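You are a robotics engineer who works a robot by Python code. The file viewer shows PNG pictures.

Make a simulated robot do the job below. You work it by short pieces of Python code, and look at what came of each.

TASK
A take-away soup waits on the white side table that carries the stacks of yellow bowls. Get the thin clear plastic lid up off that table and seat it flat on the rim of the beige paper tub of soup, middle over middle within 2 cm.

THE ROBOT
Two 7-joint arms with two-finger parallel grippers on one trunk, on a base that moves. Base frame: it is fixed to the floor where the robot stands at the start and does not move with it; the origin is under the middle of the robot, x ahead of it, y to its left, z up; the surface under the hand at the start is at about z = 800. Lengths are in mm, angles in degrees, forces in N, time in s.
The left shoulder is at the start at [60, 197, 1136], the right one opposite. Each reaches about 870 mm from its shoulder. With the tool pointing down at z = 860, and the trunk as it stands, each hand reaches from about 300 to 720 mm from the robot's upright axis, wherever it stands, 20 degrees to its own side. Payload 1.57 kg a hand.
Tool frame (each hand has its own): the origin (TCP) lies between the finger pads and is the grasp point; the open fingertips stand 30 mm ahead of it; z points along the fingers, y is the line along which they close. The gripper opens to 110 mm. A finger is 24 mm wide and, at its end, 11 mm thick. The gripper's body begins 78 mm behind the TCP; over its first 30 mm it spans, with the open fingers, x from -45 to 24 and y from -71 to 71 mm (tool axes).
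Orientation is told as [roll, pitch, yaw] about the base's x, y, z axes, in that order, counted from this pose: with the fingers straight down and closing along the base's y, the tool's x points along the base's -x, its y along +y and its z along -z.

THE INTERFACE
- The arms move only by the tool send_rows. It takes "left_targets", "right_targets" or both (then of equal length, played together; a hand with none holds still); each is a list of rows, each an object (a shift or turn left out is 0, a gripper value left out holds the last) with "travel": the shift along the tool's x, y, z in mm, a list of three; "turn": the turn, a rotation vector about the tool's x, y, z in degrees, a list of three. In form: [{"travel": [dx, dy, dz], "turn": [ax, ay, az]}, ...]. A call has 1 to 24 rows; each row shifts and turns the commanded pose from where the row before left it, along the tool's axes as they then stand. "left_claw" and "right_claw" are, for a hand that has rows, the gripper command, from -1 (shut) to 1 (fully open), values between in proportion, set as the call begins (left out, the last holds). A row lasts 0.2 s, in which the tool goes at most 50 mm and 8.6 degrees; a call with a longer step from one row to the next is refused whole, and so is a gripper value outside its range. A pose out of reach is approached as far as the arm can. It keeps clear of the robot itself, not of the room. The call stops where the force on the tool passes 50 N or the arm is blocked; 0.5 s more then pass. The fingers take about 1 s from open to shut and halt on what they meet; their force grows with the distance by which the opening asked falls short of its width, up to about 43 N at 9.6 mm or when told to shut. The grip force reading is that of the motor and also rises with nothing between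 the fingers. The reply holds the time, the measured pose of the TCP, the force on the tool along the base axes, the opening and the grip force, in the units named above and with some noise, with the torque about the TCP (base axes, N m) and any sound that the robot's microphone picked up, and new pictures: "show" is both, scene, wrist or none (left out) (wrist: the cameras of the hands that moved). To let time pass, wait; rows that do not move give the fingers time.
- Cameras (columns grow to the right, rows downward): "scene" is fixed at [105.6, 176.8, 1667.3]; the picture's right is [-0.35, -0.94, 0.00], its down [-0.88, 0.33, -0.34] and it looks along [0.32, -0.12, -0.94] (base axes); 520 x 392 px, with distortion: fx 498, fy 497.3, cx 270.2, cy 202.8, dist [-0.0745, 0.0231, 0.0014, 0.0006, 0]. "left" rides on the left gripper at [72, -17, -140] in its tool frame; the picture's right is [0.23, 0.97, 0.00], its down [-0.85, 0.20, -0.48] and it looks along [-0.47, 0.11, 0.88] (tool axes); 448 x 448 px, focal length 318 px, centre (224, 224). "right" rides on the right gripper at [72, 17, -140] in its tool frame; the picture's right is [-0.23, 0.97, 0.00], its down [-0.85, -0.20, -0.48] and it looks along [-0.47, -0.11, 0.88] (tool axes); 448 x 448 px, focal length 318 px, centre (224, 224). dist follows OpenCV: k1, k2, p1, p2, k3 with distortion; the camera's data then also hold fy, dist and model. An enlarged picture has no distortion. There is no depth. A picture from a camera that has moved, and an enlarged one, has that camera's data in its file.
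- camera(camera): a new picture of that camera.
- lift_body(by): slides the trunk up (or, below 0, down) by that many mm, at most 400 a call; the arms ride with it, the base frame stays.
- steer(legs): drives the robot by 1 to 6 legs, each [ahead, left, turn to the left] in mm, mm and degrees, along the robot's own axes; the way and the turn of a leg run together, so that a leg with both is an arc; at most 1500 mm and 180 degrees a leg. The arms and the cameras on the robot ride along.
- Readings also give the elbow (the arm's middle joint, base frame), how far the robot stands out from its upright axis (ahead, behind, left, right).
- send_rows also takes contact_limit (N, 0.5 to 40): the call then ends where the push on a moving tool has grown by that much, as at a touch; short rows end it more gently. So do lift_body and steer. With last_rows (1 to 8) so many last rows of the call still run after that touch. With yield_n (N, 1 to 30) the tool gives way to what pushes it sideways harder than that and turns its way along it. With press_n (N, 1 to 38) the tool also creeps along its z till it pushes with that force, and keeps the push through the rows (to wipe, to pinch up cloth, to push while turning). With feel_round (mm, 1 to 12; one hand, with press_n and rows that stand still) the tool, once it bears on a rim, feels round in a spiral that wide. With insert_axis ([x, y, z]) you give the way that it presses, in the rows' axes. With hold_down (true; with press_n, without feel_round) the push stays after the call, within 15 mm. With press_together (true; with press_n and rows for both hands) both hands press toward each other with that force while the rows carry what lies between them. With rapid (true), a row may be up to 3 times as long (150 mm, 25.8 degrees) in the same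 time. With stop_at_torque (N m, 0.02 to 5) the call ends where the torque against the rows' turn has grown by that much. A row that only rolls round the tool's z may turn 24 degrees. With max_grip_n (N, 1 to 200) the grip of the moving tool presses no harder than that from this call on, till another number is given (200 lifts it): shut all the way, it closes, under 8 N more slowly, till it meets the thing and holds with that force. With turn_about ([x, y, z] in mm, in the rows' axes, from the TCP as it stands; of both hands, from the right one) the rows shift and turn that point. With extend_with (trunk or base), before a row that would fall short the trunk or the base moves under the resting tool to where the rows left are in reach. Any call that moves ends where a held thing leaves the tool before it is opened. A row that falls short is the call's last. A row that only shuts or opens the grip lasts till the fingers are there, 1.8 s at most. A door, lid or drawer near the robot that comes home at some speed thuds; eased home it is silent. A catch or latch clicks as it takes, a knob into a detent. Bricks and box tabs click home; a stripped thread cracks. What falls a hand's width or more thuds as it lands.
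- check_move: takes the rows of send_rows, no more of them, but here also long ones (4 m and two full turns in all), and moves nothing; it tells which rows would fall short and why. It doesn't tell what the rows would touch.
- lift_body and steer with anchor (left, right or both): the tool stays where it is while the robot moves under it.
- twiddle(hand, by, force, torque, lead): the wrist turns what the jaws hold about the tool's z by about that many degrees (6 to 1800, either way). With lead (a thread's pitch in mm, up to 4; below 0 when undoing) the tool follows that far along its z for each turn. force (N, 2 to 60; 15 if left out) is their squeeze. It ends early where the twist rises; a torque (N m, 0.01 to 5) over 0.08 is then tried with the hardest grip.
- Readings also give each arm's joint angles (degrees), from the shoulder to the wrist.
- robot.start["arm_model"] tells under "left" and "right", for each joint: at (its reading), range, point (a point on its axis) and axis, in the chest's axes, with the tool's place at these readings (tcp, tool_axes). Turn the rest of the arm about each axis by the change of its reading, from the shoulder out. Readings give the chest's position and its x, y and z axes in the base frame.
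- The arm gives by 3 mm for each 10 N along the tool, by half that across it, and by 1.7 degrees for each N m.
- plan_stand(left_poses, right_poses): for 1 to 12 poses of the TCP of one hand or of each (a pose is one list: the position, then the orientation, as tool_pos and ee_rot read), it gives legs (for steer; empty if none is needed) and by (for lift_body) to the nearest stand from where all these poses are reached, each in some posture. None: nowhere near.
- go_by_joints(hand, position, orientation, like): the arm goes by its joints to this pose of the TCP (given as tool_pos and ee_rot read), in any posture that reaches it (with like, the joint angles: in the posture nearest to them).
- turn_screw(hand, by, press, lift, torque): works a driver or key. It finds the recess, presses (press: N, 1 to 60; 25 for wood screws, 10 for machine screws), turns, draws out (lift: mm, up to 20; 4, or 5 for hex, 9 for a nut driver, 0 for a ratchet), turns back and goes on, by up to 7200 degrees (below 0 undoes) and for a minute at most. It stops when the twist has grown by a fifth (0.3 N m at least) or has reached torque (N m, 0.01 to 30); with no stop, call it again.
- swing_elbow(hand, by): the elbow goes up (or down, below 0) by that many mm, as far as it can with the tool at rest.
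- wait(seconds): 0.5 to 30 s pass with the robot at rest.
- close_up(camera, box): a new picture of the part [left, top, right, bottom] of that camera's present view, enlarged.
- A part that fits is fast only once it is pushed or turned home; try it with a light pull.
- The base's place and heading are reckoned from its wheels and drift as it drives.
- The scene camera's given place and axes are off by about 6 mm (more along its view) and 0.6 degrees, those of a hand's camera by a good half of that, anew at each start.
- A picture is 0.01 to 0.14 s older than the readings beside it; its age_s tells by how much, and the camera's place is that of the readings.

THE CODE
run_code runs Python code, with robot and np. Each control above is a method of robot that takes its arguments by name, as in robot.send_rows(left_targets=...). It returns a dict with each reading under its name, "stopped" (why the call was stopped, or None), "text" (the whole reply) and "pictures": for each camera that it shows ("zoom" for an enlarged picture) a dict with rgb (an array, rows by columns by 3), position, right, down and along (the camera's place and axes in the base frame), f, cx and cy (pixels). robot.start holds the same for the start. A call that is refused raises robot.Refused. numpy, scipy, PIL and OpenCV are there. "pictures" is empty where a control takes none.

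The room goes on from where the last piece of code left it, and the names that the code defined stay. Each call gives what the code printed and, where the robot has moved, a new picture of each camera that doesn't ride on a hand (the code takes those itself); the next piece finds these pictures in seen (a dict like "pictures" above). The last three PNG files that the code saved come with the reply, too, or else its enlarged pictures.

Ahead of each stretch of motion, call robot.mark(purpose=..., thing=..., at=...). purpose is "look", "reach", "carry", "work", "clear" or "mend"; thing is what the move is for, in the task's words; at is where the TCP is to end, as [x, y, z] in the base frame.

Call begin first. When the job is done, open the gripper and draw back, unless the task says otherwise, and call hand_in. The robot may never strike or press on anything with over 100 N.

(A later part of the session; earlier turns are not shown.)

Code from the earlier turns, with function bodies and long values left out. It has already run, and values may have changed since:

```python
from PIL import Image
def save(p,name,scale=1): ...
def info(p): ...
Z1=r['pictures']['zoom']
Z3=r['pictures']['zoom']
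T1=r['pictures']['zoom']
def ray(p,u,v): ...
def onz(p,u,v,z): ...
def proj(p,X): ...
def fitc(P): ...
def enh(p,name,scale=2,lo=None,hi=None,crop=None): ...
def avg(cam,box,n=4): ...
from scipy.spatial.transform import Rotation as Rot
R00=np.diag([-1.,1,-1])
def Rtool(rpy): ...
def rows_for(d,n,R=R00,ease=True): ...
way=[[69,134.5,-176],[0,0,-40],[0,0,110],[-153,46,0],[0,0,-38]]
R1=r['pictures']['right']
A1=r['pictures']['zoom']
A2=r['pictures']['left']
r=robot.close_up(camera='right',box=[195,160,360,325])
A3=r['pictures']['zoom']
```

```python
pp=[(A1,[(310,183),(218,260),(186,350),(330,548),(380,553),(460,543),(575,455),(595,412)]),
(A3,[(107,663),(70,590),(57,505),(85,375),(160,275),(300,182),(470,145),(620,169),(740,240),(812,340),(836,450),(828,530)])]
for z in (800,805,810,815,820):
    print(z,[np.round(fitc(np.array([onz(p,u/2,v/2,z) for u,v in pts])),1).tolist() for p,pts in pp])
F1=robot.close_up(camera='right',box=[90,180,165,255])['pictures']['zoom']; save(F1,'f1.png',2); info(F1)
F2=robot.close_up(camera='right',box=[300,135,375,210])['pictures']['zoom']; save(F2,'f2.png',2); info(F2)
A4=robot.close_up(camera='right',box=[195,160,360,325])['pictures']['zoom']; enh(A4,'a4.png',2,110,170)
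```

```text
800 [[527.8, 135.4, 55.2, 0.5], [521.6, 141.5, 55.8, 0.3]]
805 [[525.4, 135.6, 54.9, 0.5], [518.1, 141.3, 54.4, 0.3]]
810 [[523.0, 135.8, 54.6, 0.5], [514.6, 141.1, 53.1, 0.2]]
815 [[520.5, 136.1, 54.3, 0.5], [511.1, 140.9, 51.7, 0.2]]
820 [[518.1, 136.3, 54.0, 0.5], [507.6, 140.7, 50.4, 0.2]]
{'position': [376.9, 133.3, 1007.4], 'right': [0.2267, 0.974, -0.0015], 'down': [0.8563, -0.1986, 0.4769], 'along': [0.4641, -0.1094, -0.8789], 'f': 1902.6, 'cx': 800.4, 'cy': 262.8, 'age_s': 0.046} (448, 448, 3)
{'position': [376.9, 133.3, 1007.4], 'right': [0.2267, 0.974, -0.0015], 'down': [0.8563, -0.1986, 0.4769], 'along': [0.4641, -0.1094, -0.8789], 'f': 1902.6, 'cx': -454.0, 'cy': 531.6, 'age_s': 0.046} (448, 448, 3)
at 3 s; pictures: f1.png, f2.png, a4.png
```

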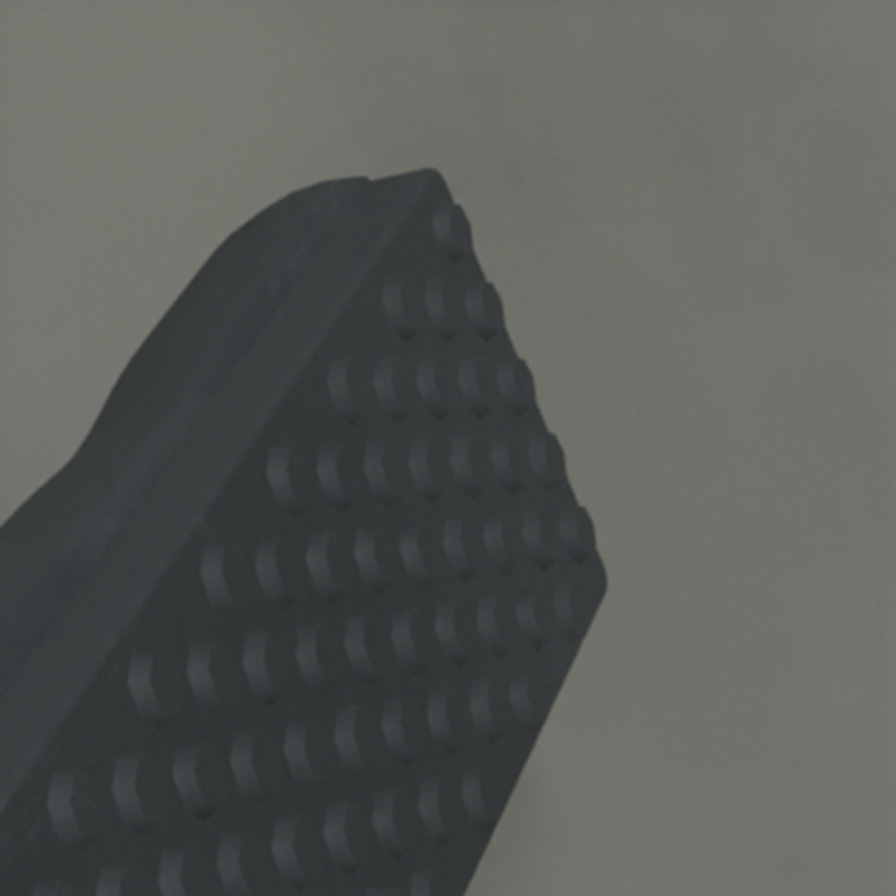

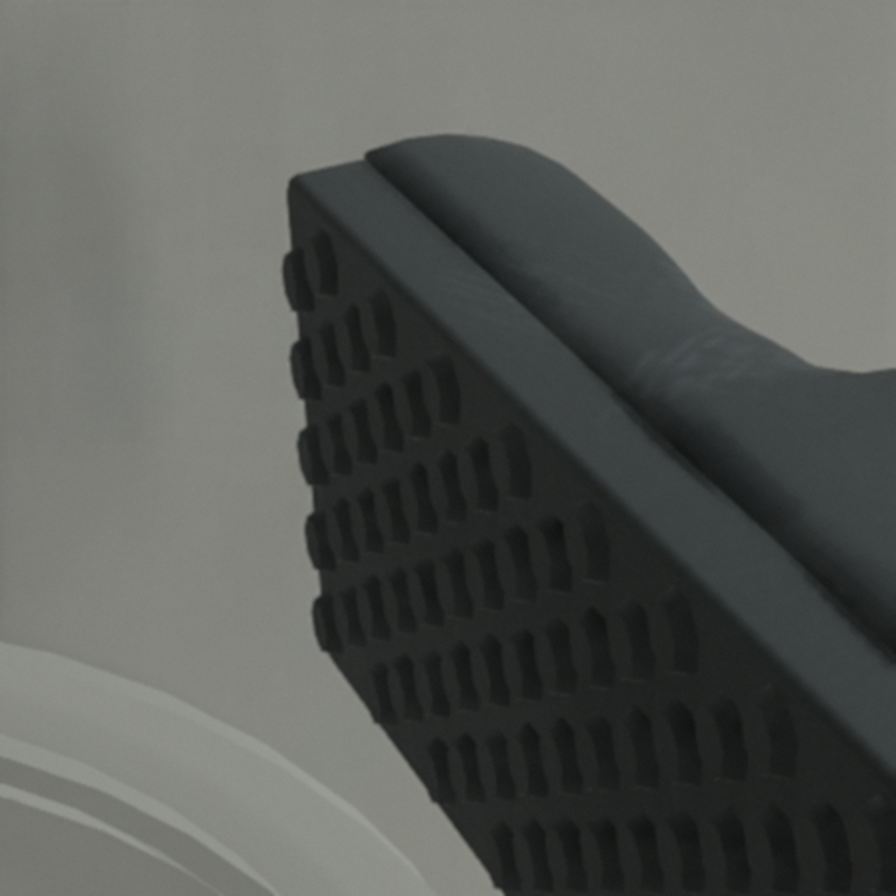

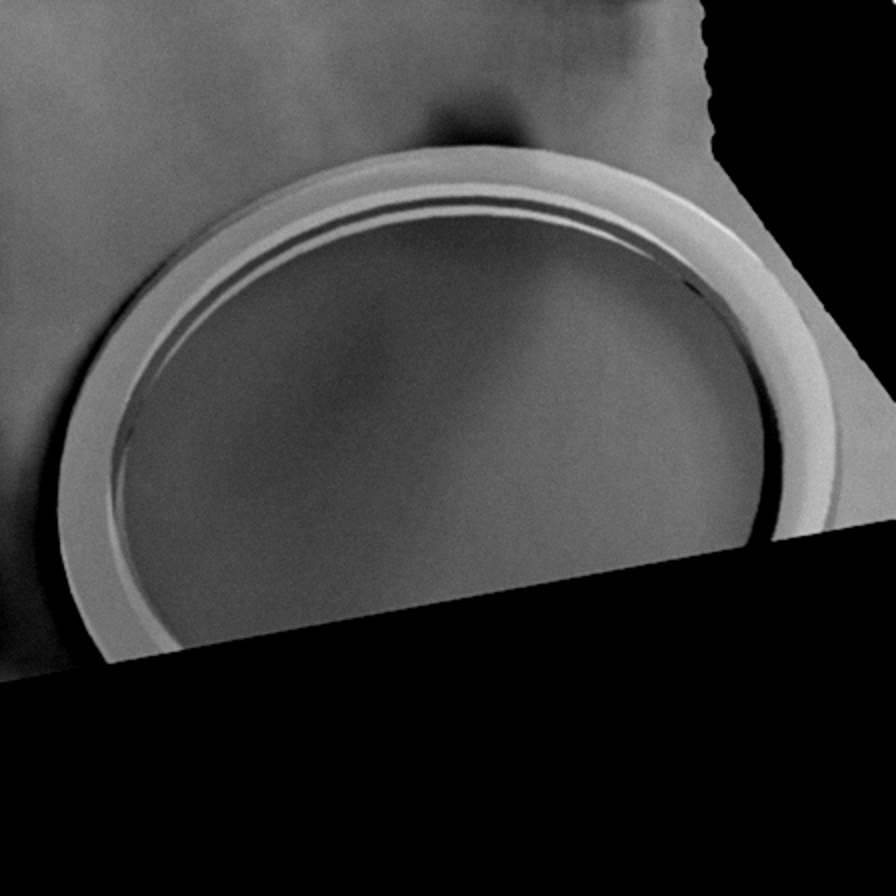

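```python
from scipy.ndimage import map_coordinates, gaussian_filter, gaussian_filter1d
for z in (837.4,839.4,841.4):
    print(z,[np.round(onz(p,u/2,v/2,z)[:2],1).tolist() for p,u,v in ((F1,437,168),(F1,609,588),(F2,290,178),(F2,328,650),(F1,533,385),(F2,298,455))])
def polar(p,c,z,r0=40,r1=60,dr=0.05,dth=0.5):
    th=np.radians(np.arange(0,360,dth)); rr=np.arange(r0,r1,dr)
    X=np.stack([c[0]+rr[:,None]*np.cos(th),c[1]+rr[:,None]*np.sin(th),np.full((len(rr),len(th)),z)],-1)
    uv=proj(p,X); g=p['rgb'].astype(float).mean(2)
    return map_coordinates(g,[uv[...,1]-0.5,uv[...,0]-0.5],order=3,cval=0),rr,th
from PIL import ImageDraw
def polim(p,c,z,name,lo,hi):
    a,rr,th=polar(p,c,z); im=Image.fromarray(np.clip((a-lo)/(hi-lo)*255,0,255).astype(np.uint8)).resize((1080,800)).convert('RGB')
    d=ImageDraw.Draw(im)
    for q in range(40,60): d.line([(0,(q-40)*40),(12,(q-40)*40)],fill='red'); d.text((14,(q-40)*40-5),str(q),fill='red')
    for q in range(0,360,30): d.text((q*3,0),str(q),fill='yellow')
    im.save(name)
polim(Z1,(456.3,113.1),806,'p1.png',80,140); polim(Z3,(448.1,117.8),806,'p2.png',100,170); polim(A4,(517.4,141.3),806,'p3.png',110,170)
```

```text
837.4 [[434.8, 61.7], [458.7, 61.7], [434.6, 175.1], [458.1, 175.0], [446.9, 62.1], [447.9, 174.4]]
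839.4 [[434.1, 62.6], [457.8, 62.6], [433.9, 174.6], [457.1, 174.5], [446.1, 62.9], [447.1, 173.9]]
841.4 [[433.4, 63.4], [456.8, 63.4], [433.3, 174.1], [456.2, 174.0], [445.2, 63.8], [446.2, 173.4]]
at 3 s; pictures: p1.png, p2.png, p3.png
```

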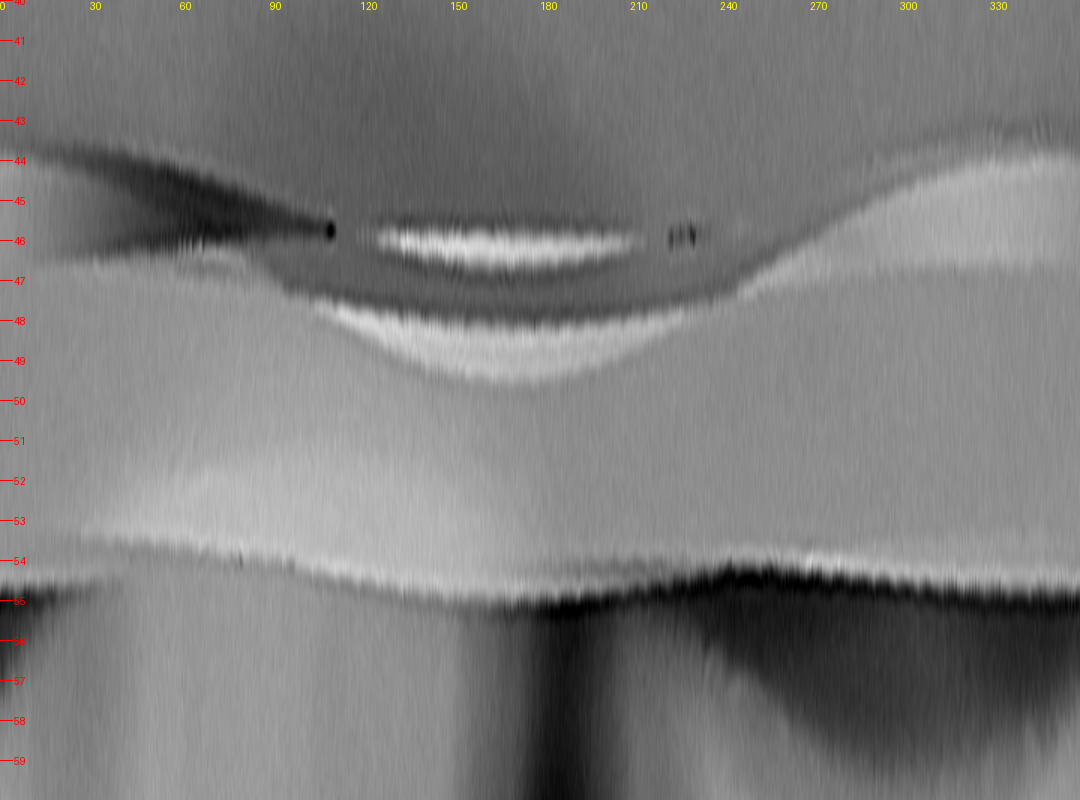

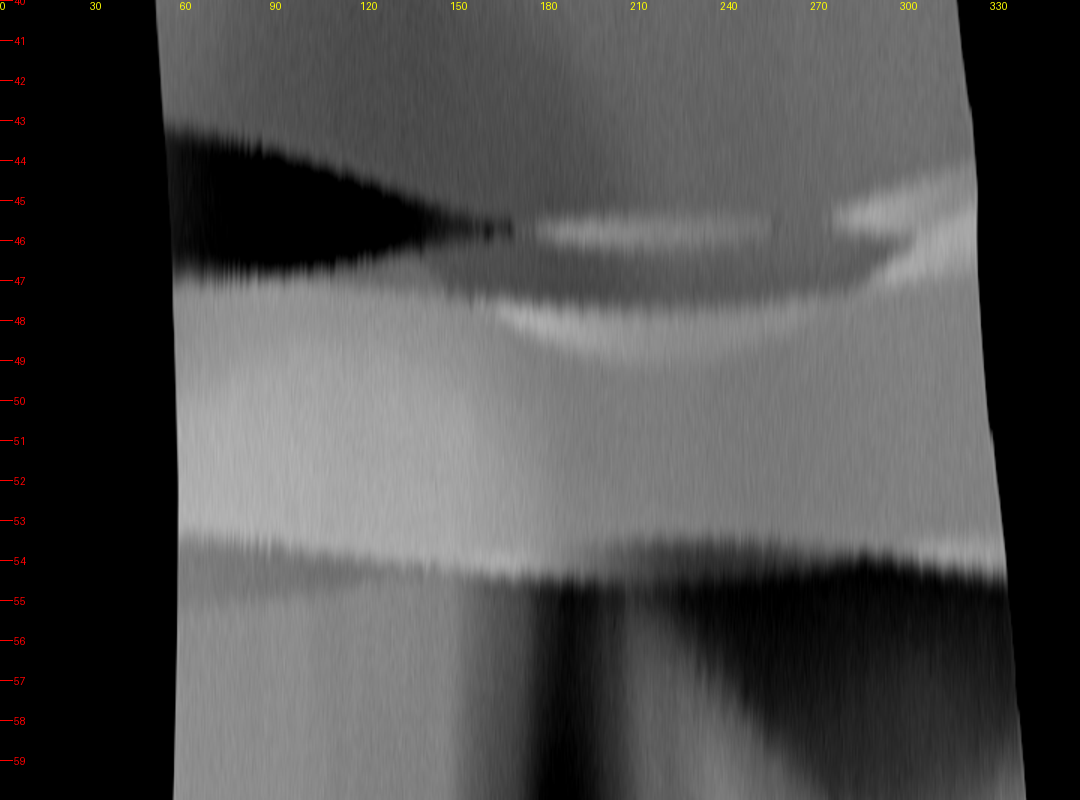

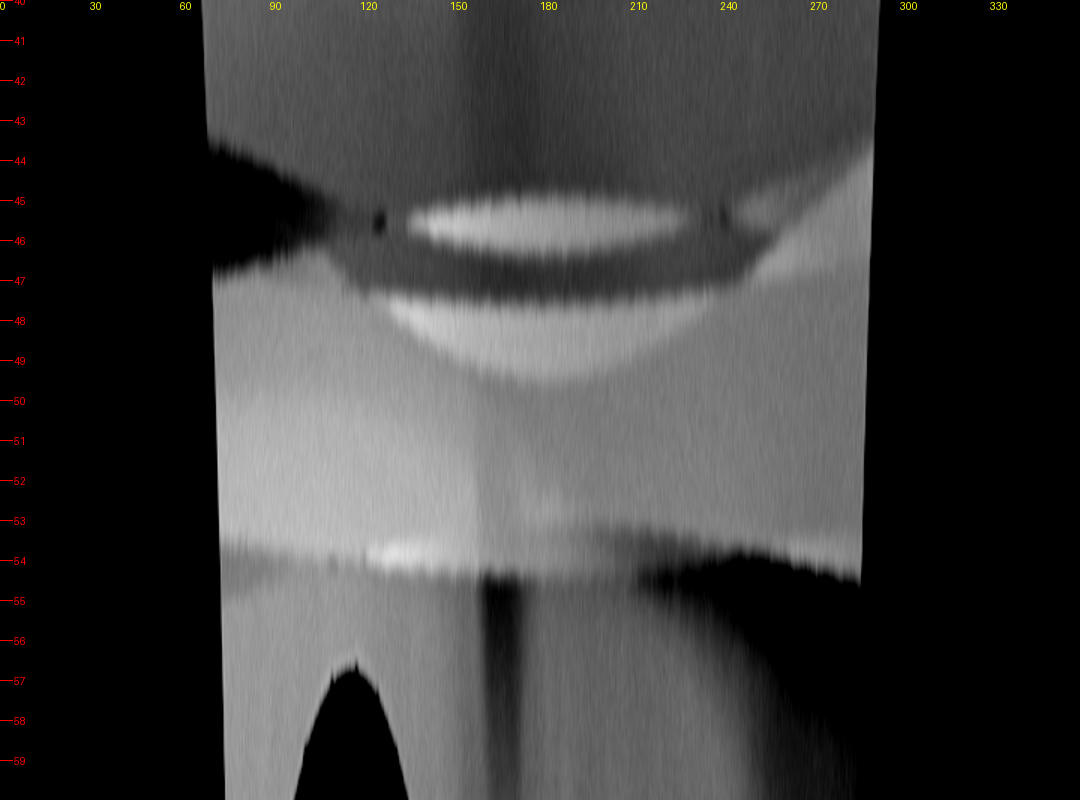

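```python
def path_rows(P,R=R00): return [{'travel':(R.T@d).tolist()} for d in np.diff(np.array(P,float),axis=0)]
def ss(t): t=np.clip(t,0,1); return (1-np.cos(np.pi*t))/2
t=np.linspace(0,1,8)
P=np.c_[72*ss(t/0.86),22.7*ss(t/0.86),-26*ss((t-0.1)/0.9)]
robot.mark(purpose='reach',thing='thin clear plastic lid',at=[520,138,831])
r=robot.send_rows(right_targets=path_rows(P),show='wrist'); last=r
def st(r): print({k:r[k] for k in r if k in('t','stopped','right_tool_pos','right_ee_rot','right_force','right_ft_torque','right_gripper_width','right_grip_force') or 'sound' in k or 'mean' in k})
st(r); R2=r['pictures']['right']; save(R2,'r2.png',2)
B=robot.close_up(camera='right',box=[110,70,350,310])['pictures']['zoom']; save(B,'b.png',2); info(B)
```

```text
{'stopped': None, 't': 4.6, 'right_tool_pos': [519.7, 138.8, 843.2], 'right_ee_rot': [-0.1, 0.2, 0.0], 'right_force': [0.1, 0.2, 1.2], 'right_ft_torque': [-0.02, -0.01, -0.04], 'right_gripper_width': 109.7, 'right_grip_force': 0.1}
{'position': [448.0, 156.1, 981.6], 'right': [0.2279, 0.9737, -0.002], 'down': [0.8561, -0.1994, 0.4769], 'along': [0.4639, -0.1104, -0.879], 'f': 594.6, 'cx': 212.8, 'cy': 287.5, 'age_s': 0.048} (448, 448, 3)
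at 5 s; pictures: scene, r2.png, b.png
```

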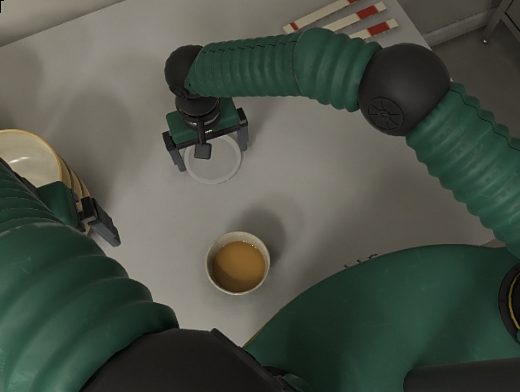

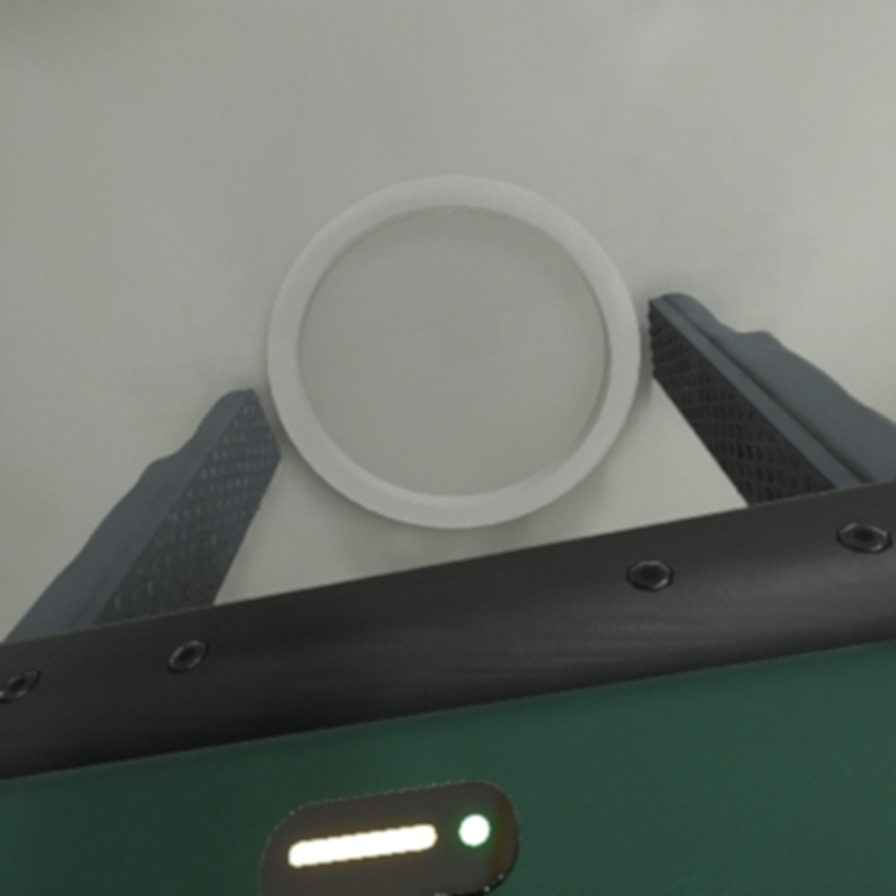

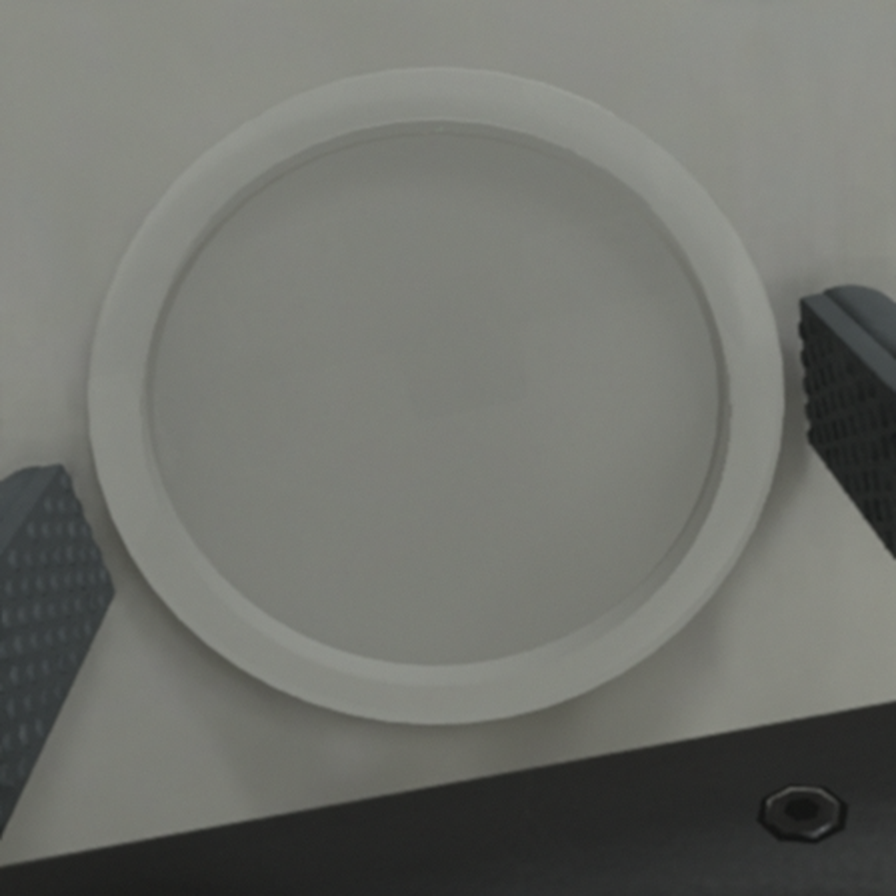

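```python
def samecam(F,p):
    q=dict(F)
    for k in ('position','right','down','along'): q[k]=p[k]
    return q
def tips(p,z): return np.array([onz(samecam(F,p),u/2,v/2,z)[:2] for F,u,v in ((F1,437,168),(F1,609,588),(F2,290,178),(F2,328,650))])
for z in (813.2,815.2): print(z,np.round(tips(B,z),1).tolist(),tips(B,z).mean(0))
pts=[(440,67),(784,390),(440,725),(89,400),(190,165),(680,155),(680,630),(190,630),(120,535)]
for z in (804,806,807.3,809): print(z,np.round(fitc(np.array([onz(B,u/2,v/2,z) for u,v in pts])),2))
c=fitc(np.array([onz(B,u/2,v/2,807.3) for u,v in pts]))
polim(B,c[:2],807.3,'p1.png',105,160)
G1=robot.close_up(camera='right',box=[100,170,175,245])['pictures']['zoom']; save(G1,'g1.png',2)
G2=robot.close_up(camera='right',box=[285,135,360,210])['pictures']['zoom']; save(G2,'g2.png',2)
```

```text
813.2 [[505.2, 85.1], [529.0, 85.0], [505.2, 197.3], [528.4, 197.2]] [516.9587649  141.16374889]
815.2 [[504.5, 85.9], [528.0, 85.9], [504.5, 196.8], [527.5, 196.7]] [516.13977719 141.34113904]
804 [5.1840e+02 1.4104e+02 5.5360e+01 1.9000e-01]
806 [5.1761e+02 1.4121e+02 5.4740e+01 1.9000e-01]
807.3 [5.1709e+02 1.4132e+02 5.4330e+01 1.9000e-01]
809 [5.1642e+02 1.4146e+02 5.3800e+01 1.9000e-01]
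at 5 s; pictures: p1.png, g1.png, g2.png
```

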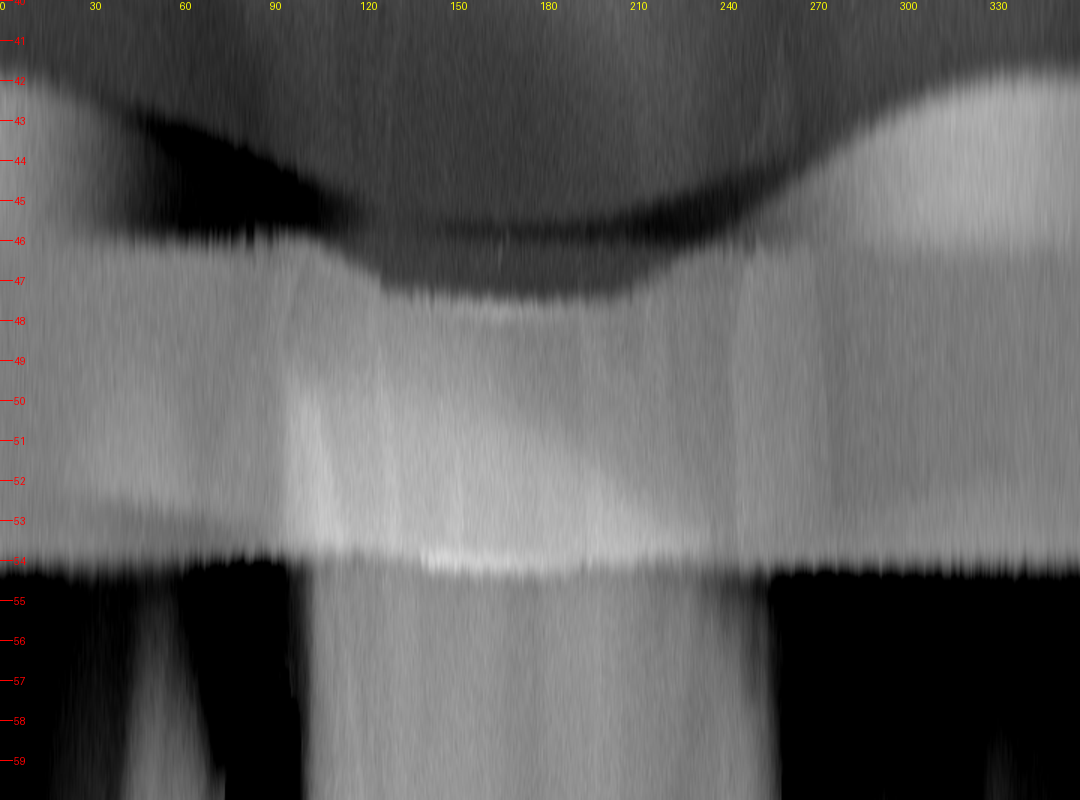

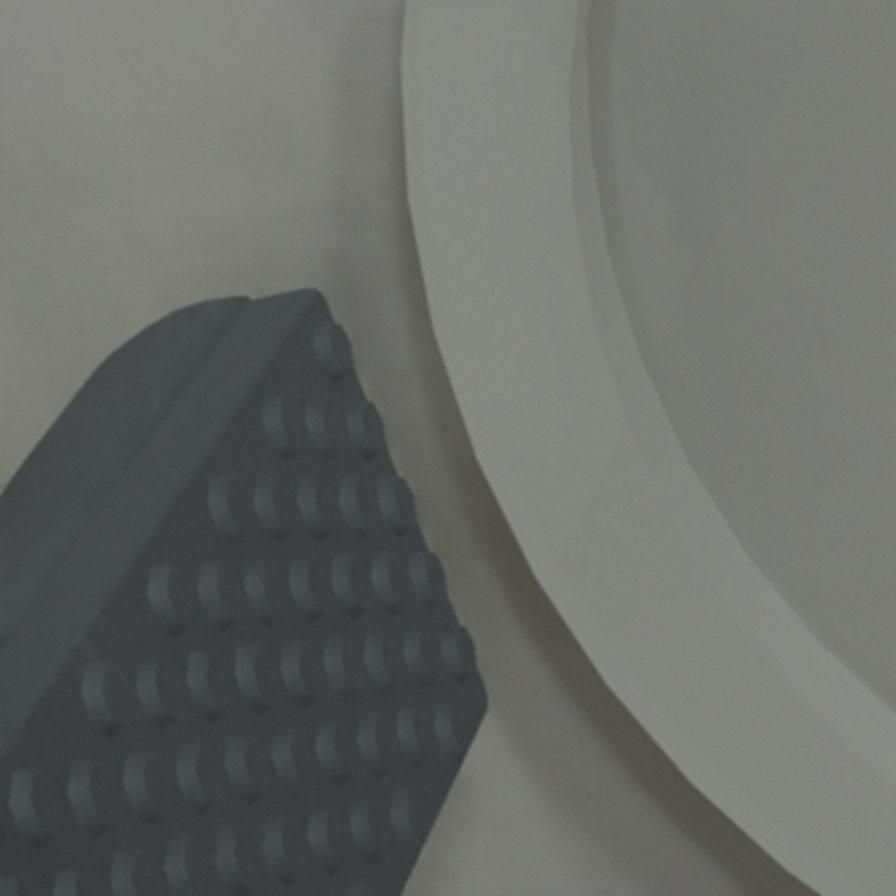

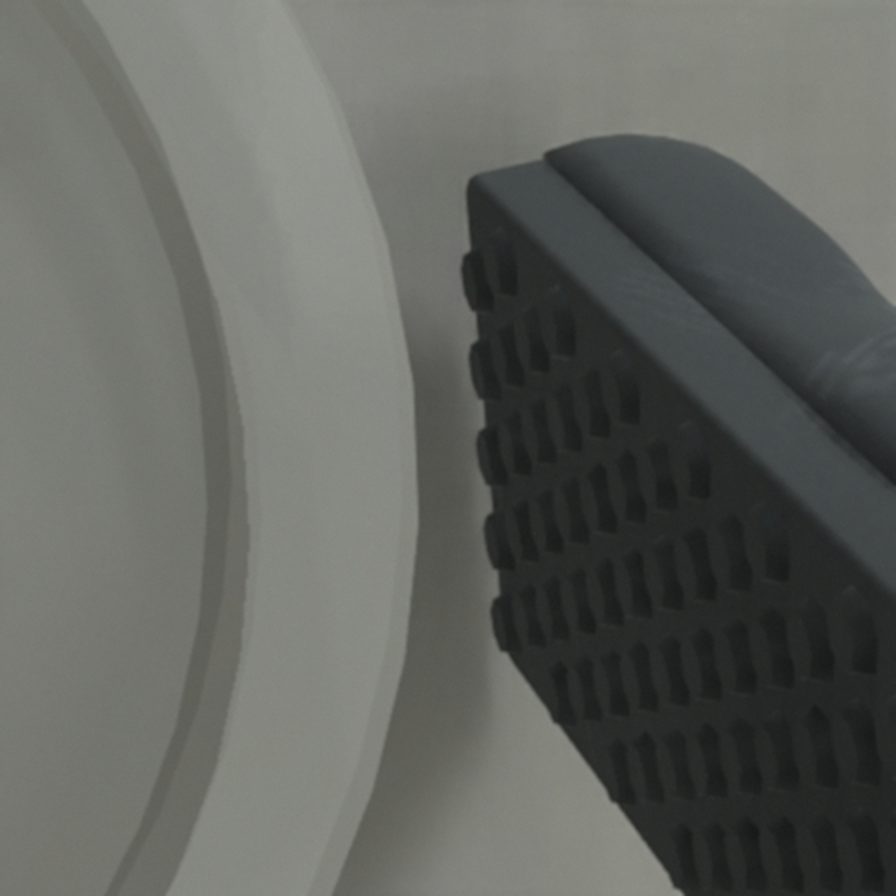

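```python
robot.mark(purpose='reach',thing='thin clear plastic lid',at=[520,138.8,831.5])
r=robot.send_rows(right_targets=rows_for([0.2,0,-11.5],4,ease=False),contact_limit=3,show='wrist'); last=r
st(r); print(r['text'][:200])
B2=robot.close_up(camera='right',box=[110,70,350,310])['pictures']['zoom']; save(B2,'b.png',2); info(B2)
G1=robot.close_up(camera='right',box=[100,170,175,245])['pictures']['zoom']; save(G1,'g1.png',2)
G2=robot.close_up(camera='right',box=[285,135,360,210])['pictures']['zoom']; save(G2,'g2.png',2)
```

```text
{'stopped': None, 't': 5.9, 'right_tool_pos': [519.2, 136.3, 831.1], 'right_ee_rot': [-0.1, 0.2, 0.0], 'right_force': [-0.6, -0.2, 0.3], 'right_ft_torque': [0.0, -0.01, -0.02], 'right_gripper_width': 109.7, 'right_grip_force': 0.0}
t: 5.9
left_tool_pos: [340.3, 364.0, 1075.6]
left_ee_rot: [0.0, 0.2, 0.0]
left_force: [-0.2, 0.6, 0.1]
left_ft_torque: [-0.03, 0.0, 0.01]
left_gripper_width: 109.7
left_grip_force: 0.1
left_joint angl
{'position': [447.0, 155.0, 969.9], 'right': [0.228, 0.9736, -0.0037], 'down': [0.8562, -0.1986, 0.477], 'along': [0.4637, -0.1119, -0.8789], 'f': 594.6, 'cx': 212.8, 'cy': 287.5, 'age_s': 0.032} (448, 448, 3)
at 6 s; pictures: scene, b.png, g1.png, g2.png
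```

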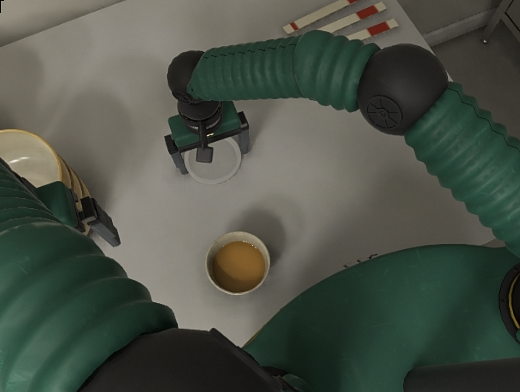

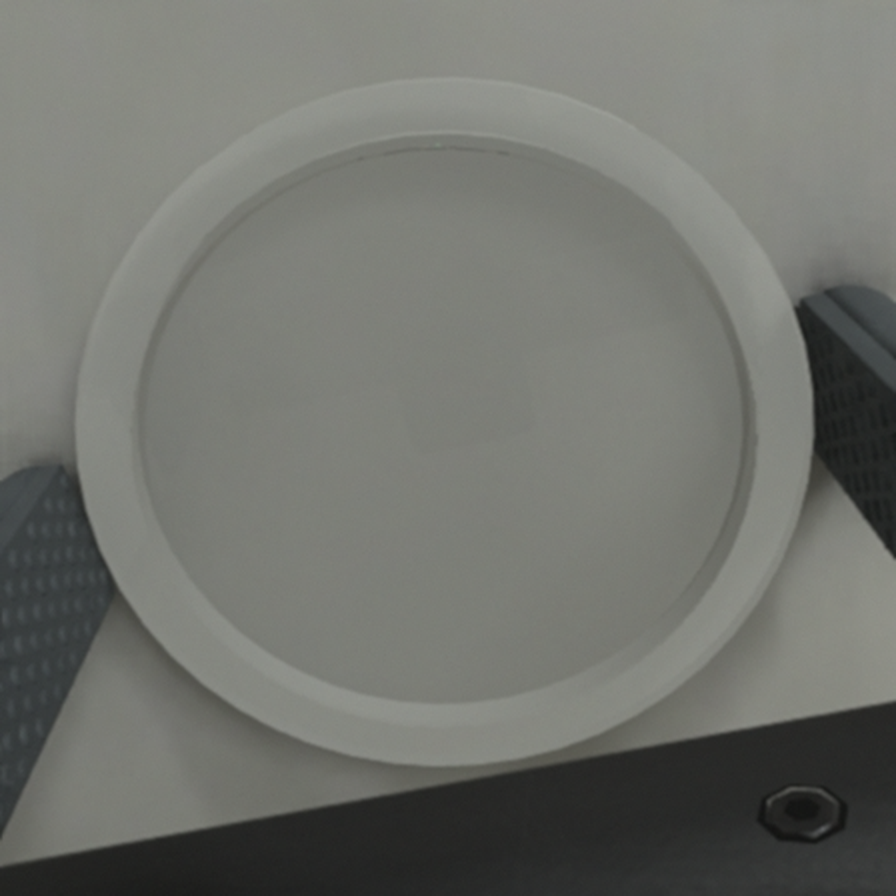

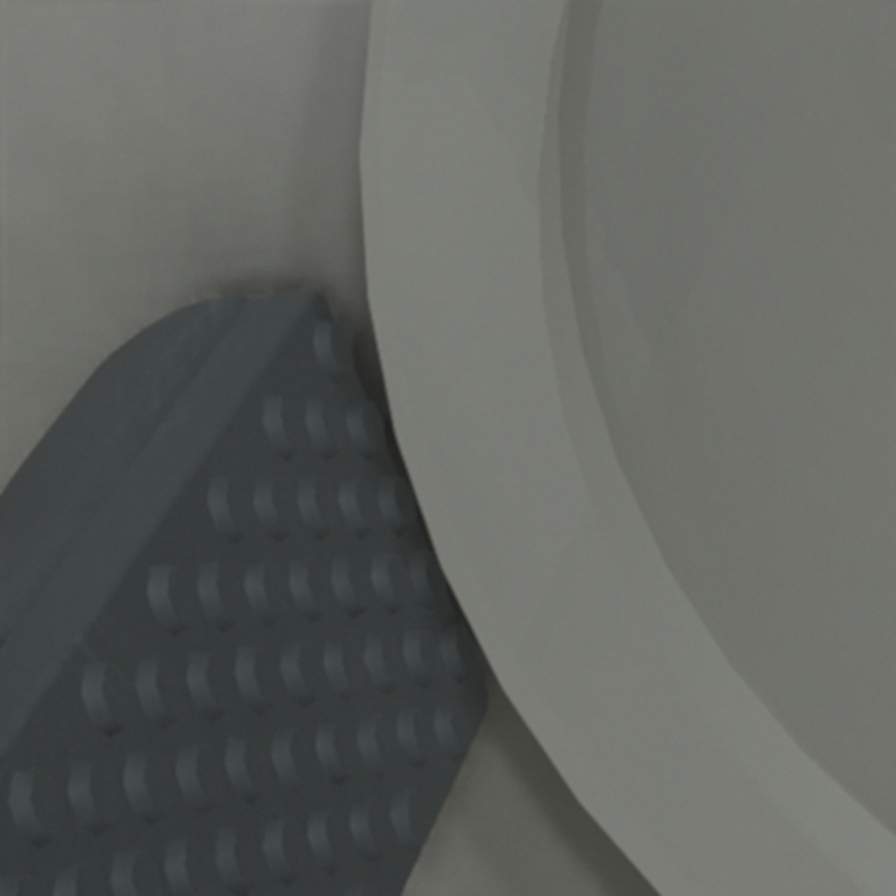

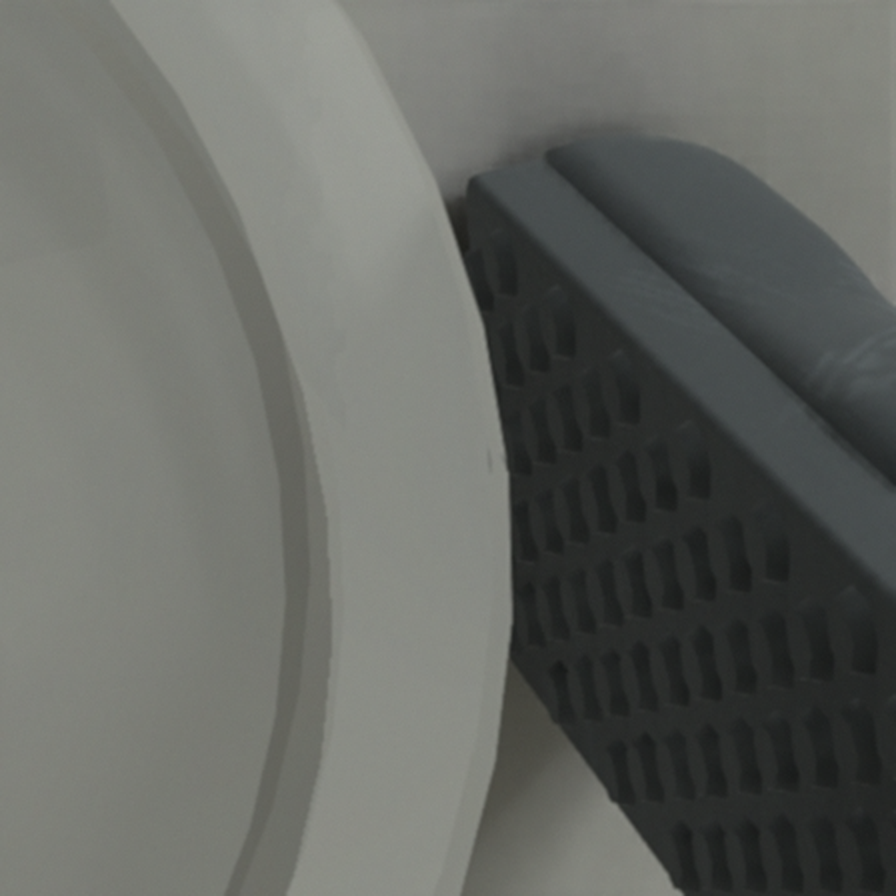

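```python
pts=[(445,77),(814,420),(445,767),(76,420),(190,172),(700,168),(705,668),(185,667),(112,570)]
for z in (806,807.3,809): print(z,np.round(fitc(np.array([onz(B2,u/2,v/2,z) for u,v in pts])),2).tolist())
for z in (801.5,803.5): print(z,np.round(tips(B2,z),1).tolist(),tips(B2,z).mean(0))
c=fitc(np.array([onz(B2,u/2,v/2,808) for u,v in pts]))
polim(B2,c[:2],808,'p1.png',105,160)
```

```text
806 [517.09, 141.0, 54.88, 0.19]
807.3 [516.54, 141.12, 54.45, 0.19]
809 [515.81, 141.26, 53.88, 0.18]
801.5 [[504.2, 83.6], [528.0, 83.6], [504.1, 195.9], [527.4, 195.8]] [515.92627833 139.74370731]
803.5 [[503.5, 84.5], [527.0, 84.4], [503.5, 195.4], [526.4, 195.3]] [515.10767645 139.92489844]
at 6 s; pictures: p1.png
```

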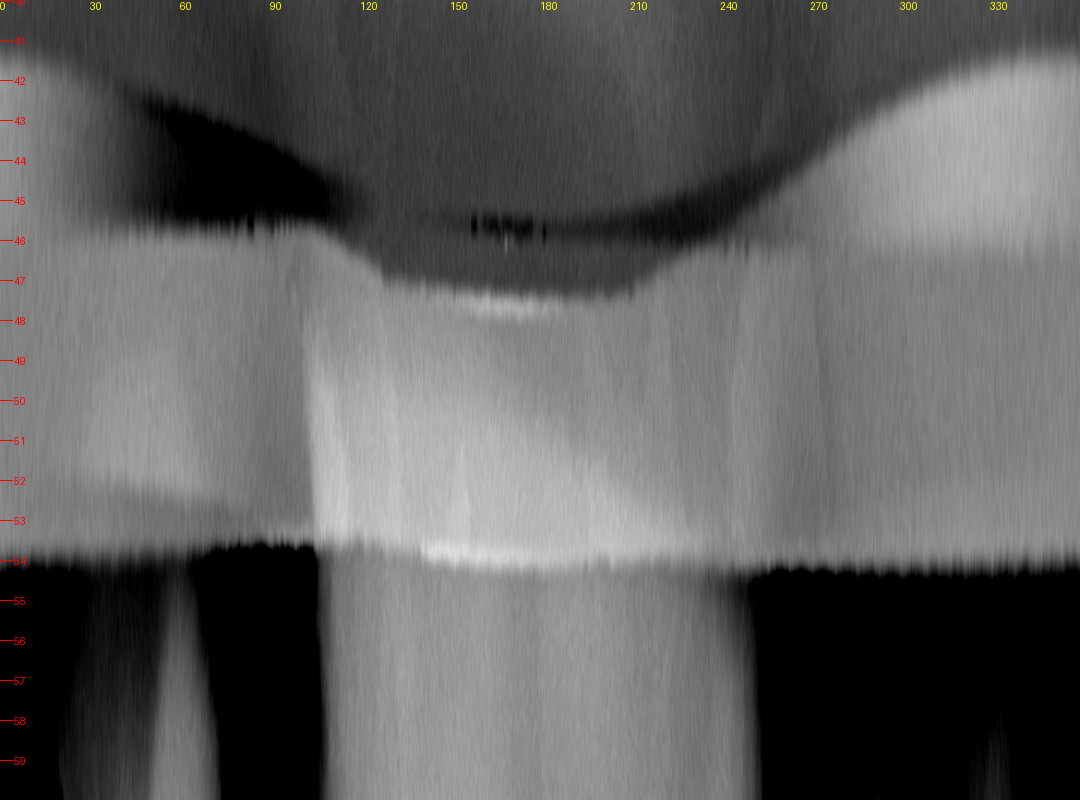

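```python
robot.mark(purpose='reach',thing='thin clear plastic lid',at=[519.5,137.5,831.3])
r=robot.send_rows(right_targets=[{'travel':[0,0,0]}],right_claw=-1,max_grip_n=7,show='wrist'); last=r
st(r)
B3=robot.close_up(camera='right',box=[110,70,350,310])['pictures']['zoom']; save(B3,'b.png',2); info(B3)
```

```text
{'stopped': None, 't': 6.9, 'left_mean force': [0.03, -0.05, 0.08], 'right_tool_pos': [519.3, 136.6, 831.6], 'right_ee_rot': [-0.2, 0.3, 0.0], 'right_force': [-0.3, -0.6, -1.0], 'right_mean force': [0.21, -0.09, 0.27], 'right_ft_torque': [0.01, -0.01, -0.03], 'right_gripper_width': 107.1, 'right_grip_force': 8.6}
{'position': [448.9, 154.9, 972.1], 'right': [0.2285, 0.9735, -0.0044], 'down': [0.8574, -0.1991, 0.4746], 'along': [0.4612, -0.1122, -0.8802], 'f': 594.6, 'cx': 212.8, 'cy': 287.5, 'age_s': 0.049} (448, 448, 3)
at 7 s; pictures: scene, b.png
```

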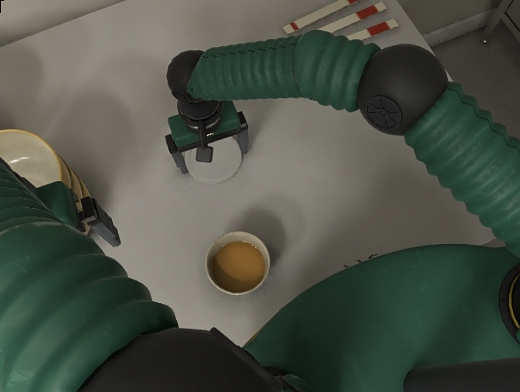

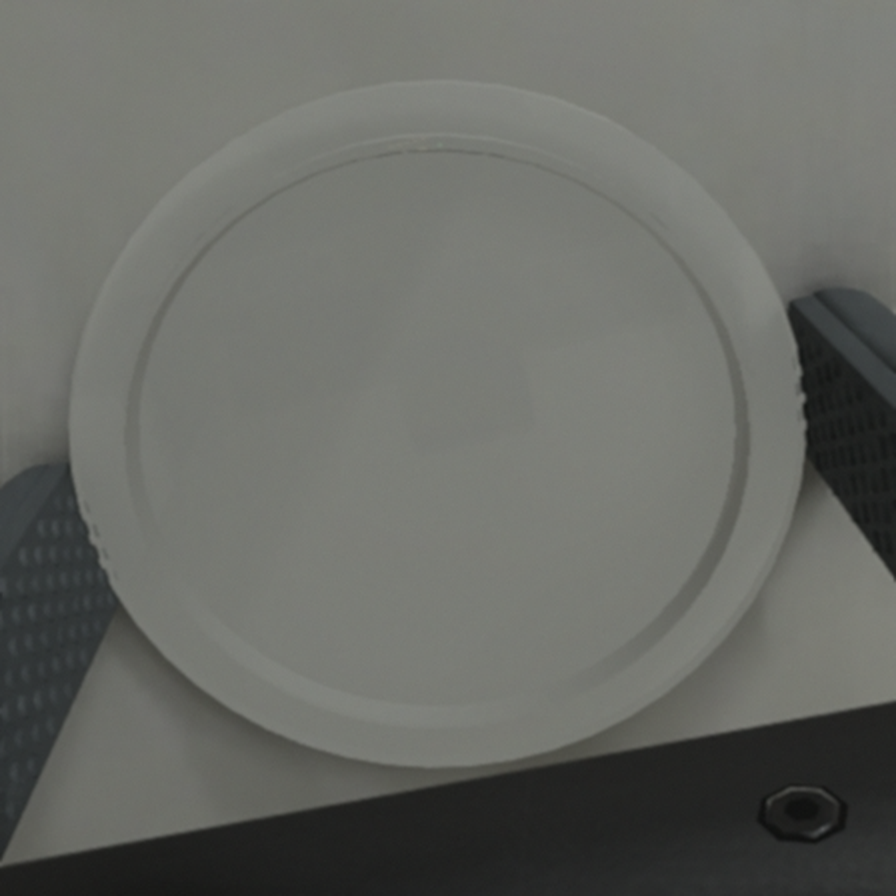

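```python
T1b=robot.close_up(camera='scene',box=[188,225,288,300])['pictures']['zoom']
T2b=robot.close_up(camera='left',box=[0,0,100,100])['pictures']['zoom']
C0=robot.close_up(camera='scene',box=[165,120,265,195])['pictures']['zoom']
print(np.abs(T1b['rgb'].astype(float)-T1['rgb']).mean())
t=np.linspace(0,1,15)
h=ss((t-0.14)/0.8)
P=np.c_[(295-519.5)*h,(161.5-137.3)*h,112*ss(t/0.55)-21*ss((t-0.65)/0.35)]
print(np.round(P+[519.5,137.3,831.4]))
robot.mark(purpose='carry',thing='thin clear plastic lid',at=[295,161.5,903])
r=robot.send_rows(right_targets=path_rows(P),show='wrist'); last=r
st(r); R4=r['pictures']['right']; save(R4,'r4.png',2); info(R4)
C1=robot.close_up(camera='scene',box=[178,215,298,305])['pictures']['zoom']; save(C1,'c1.png',2)
C2=robot.close_up(camera='left',box=[0,0,120,120])['pictures']['zoom']; save(C2,'c2.png',2)
```

```text
1.77365090266876
[[520. 137. 831.]
 [520. 137. 836.]
 [519. 137. 849.]
 [515. 138. 868.]
 [502. 139. 891.]
 [481. 141. 913.]
 [455. 144. 930.]
 [425. 148. 941.]
 [393. 151. 943.]
 [363. 154. 943.]
 [336. 157. 942.]
 [315. 159. 937.]
 [301. 161. 930.]
 [295. 161. 924.]
 [295. 162. 922.]]
{'stopped': None, 't': 10.0, 'right_tool_pos': [295.7, 160.9, 923.3], 'right_ee_rot': [-0.3, 0.4, 0.0], 'right_force': [0.7, 0.0, -0.1], 'right_ft_torque': [-0.02, -0.02, -0.01], 'right_gripper_width': 107.1, 'right_grip_force': 8.9}
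{'position': [224.8, 180.4, 1061.7], 'right': [0.2278, 0.9737, -0.0051], 'down': [0.8567, -0.198, 0.4763], 'along': [0.4628, -0.1128, -0.8793], 'f': 318.5, 'cx': 224.0, 'cy': 224.0, 'age_s': 0.018} (448, 448, 3)
at 10 s; pictures: scene, r4.png, c1.png, c2.png
```

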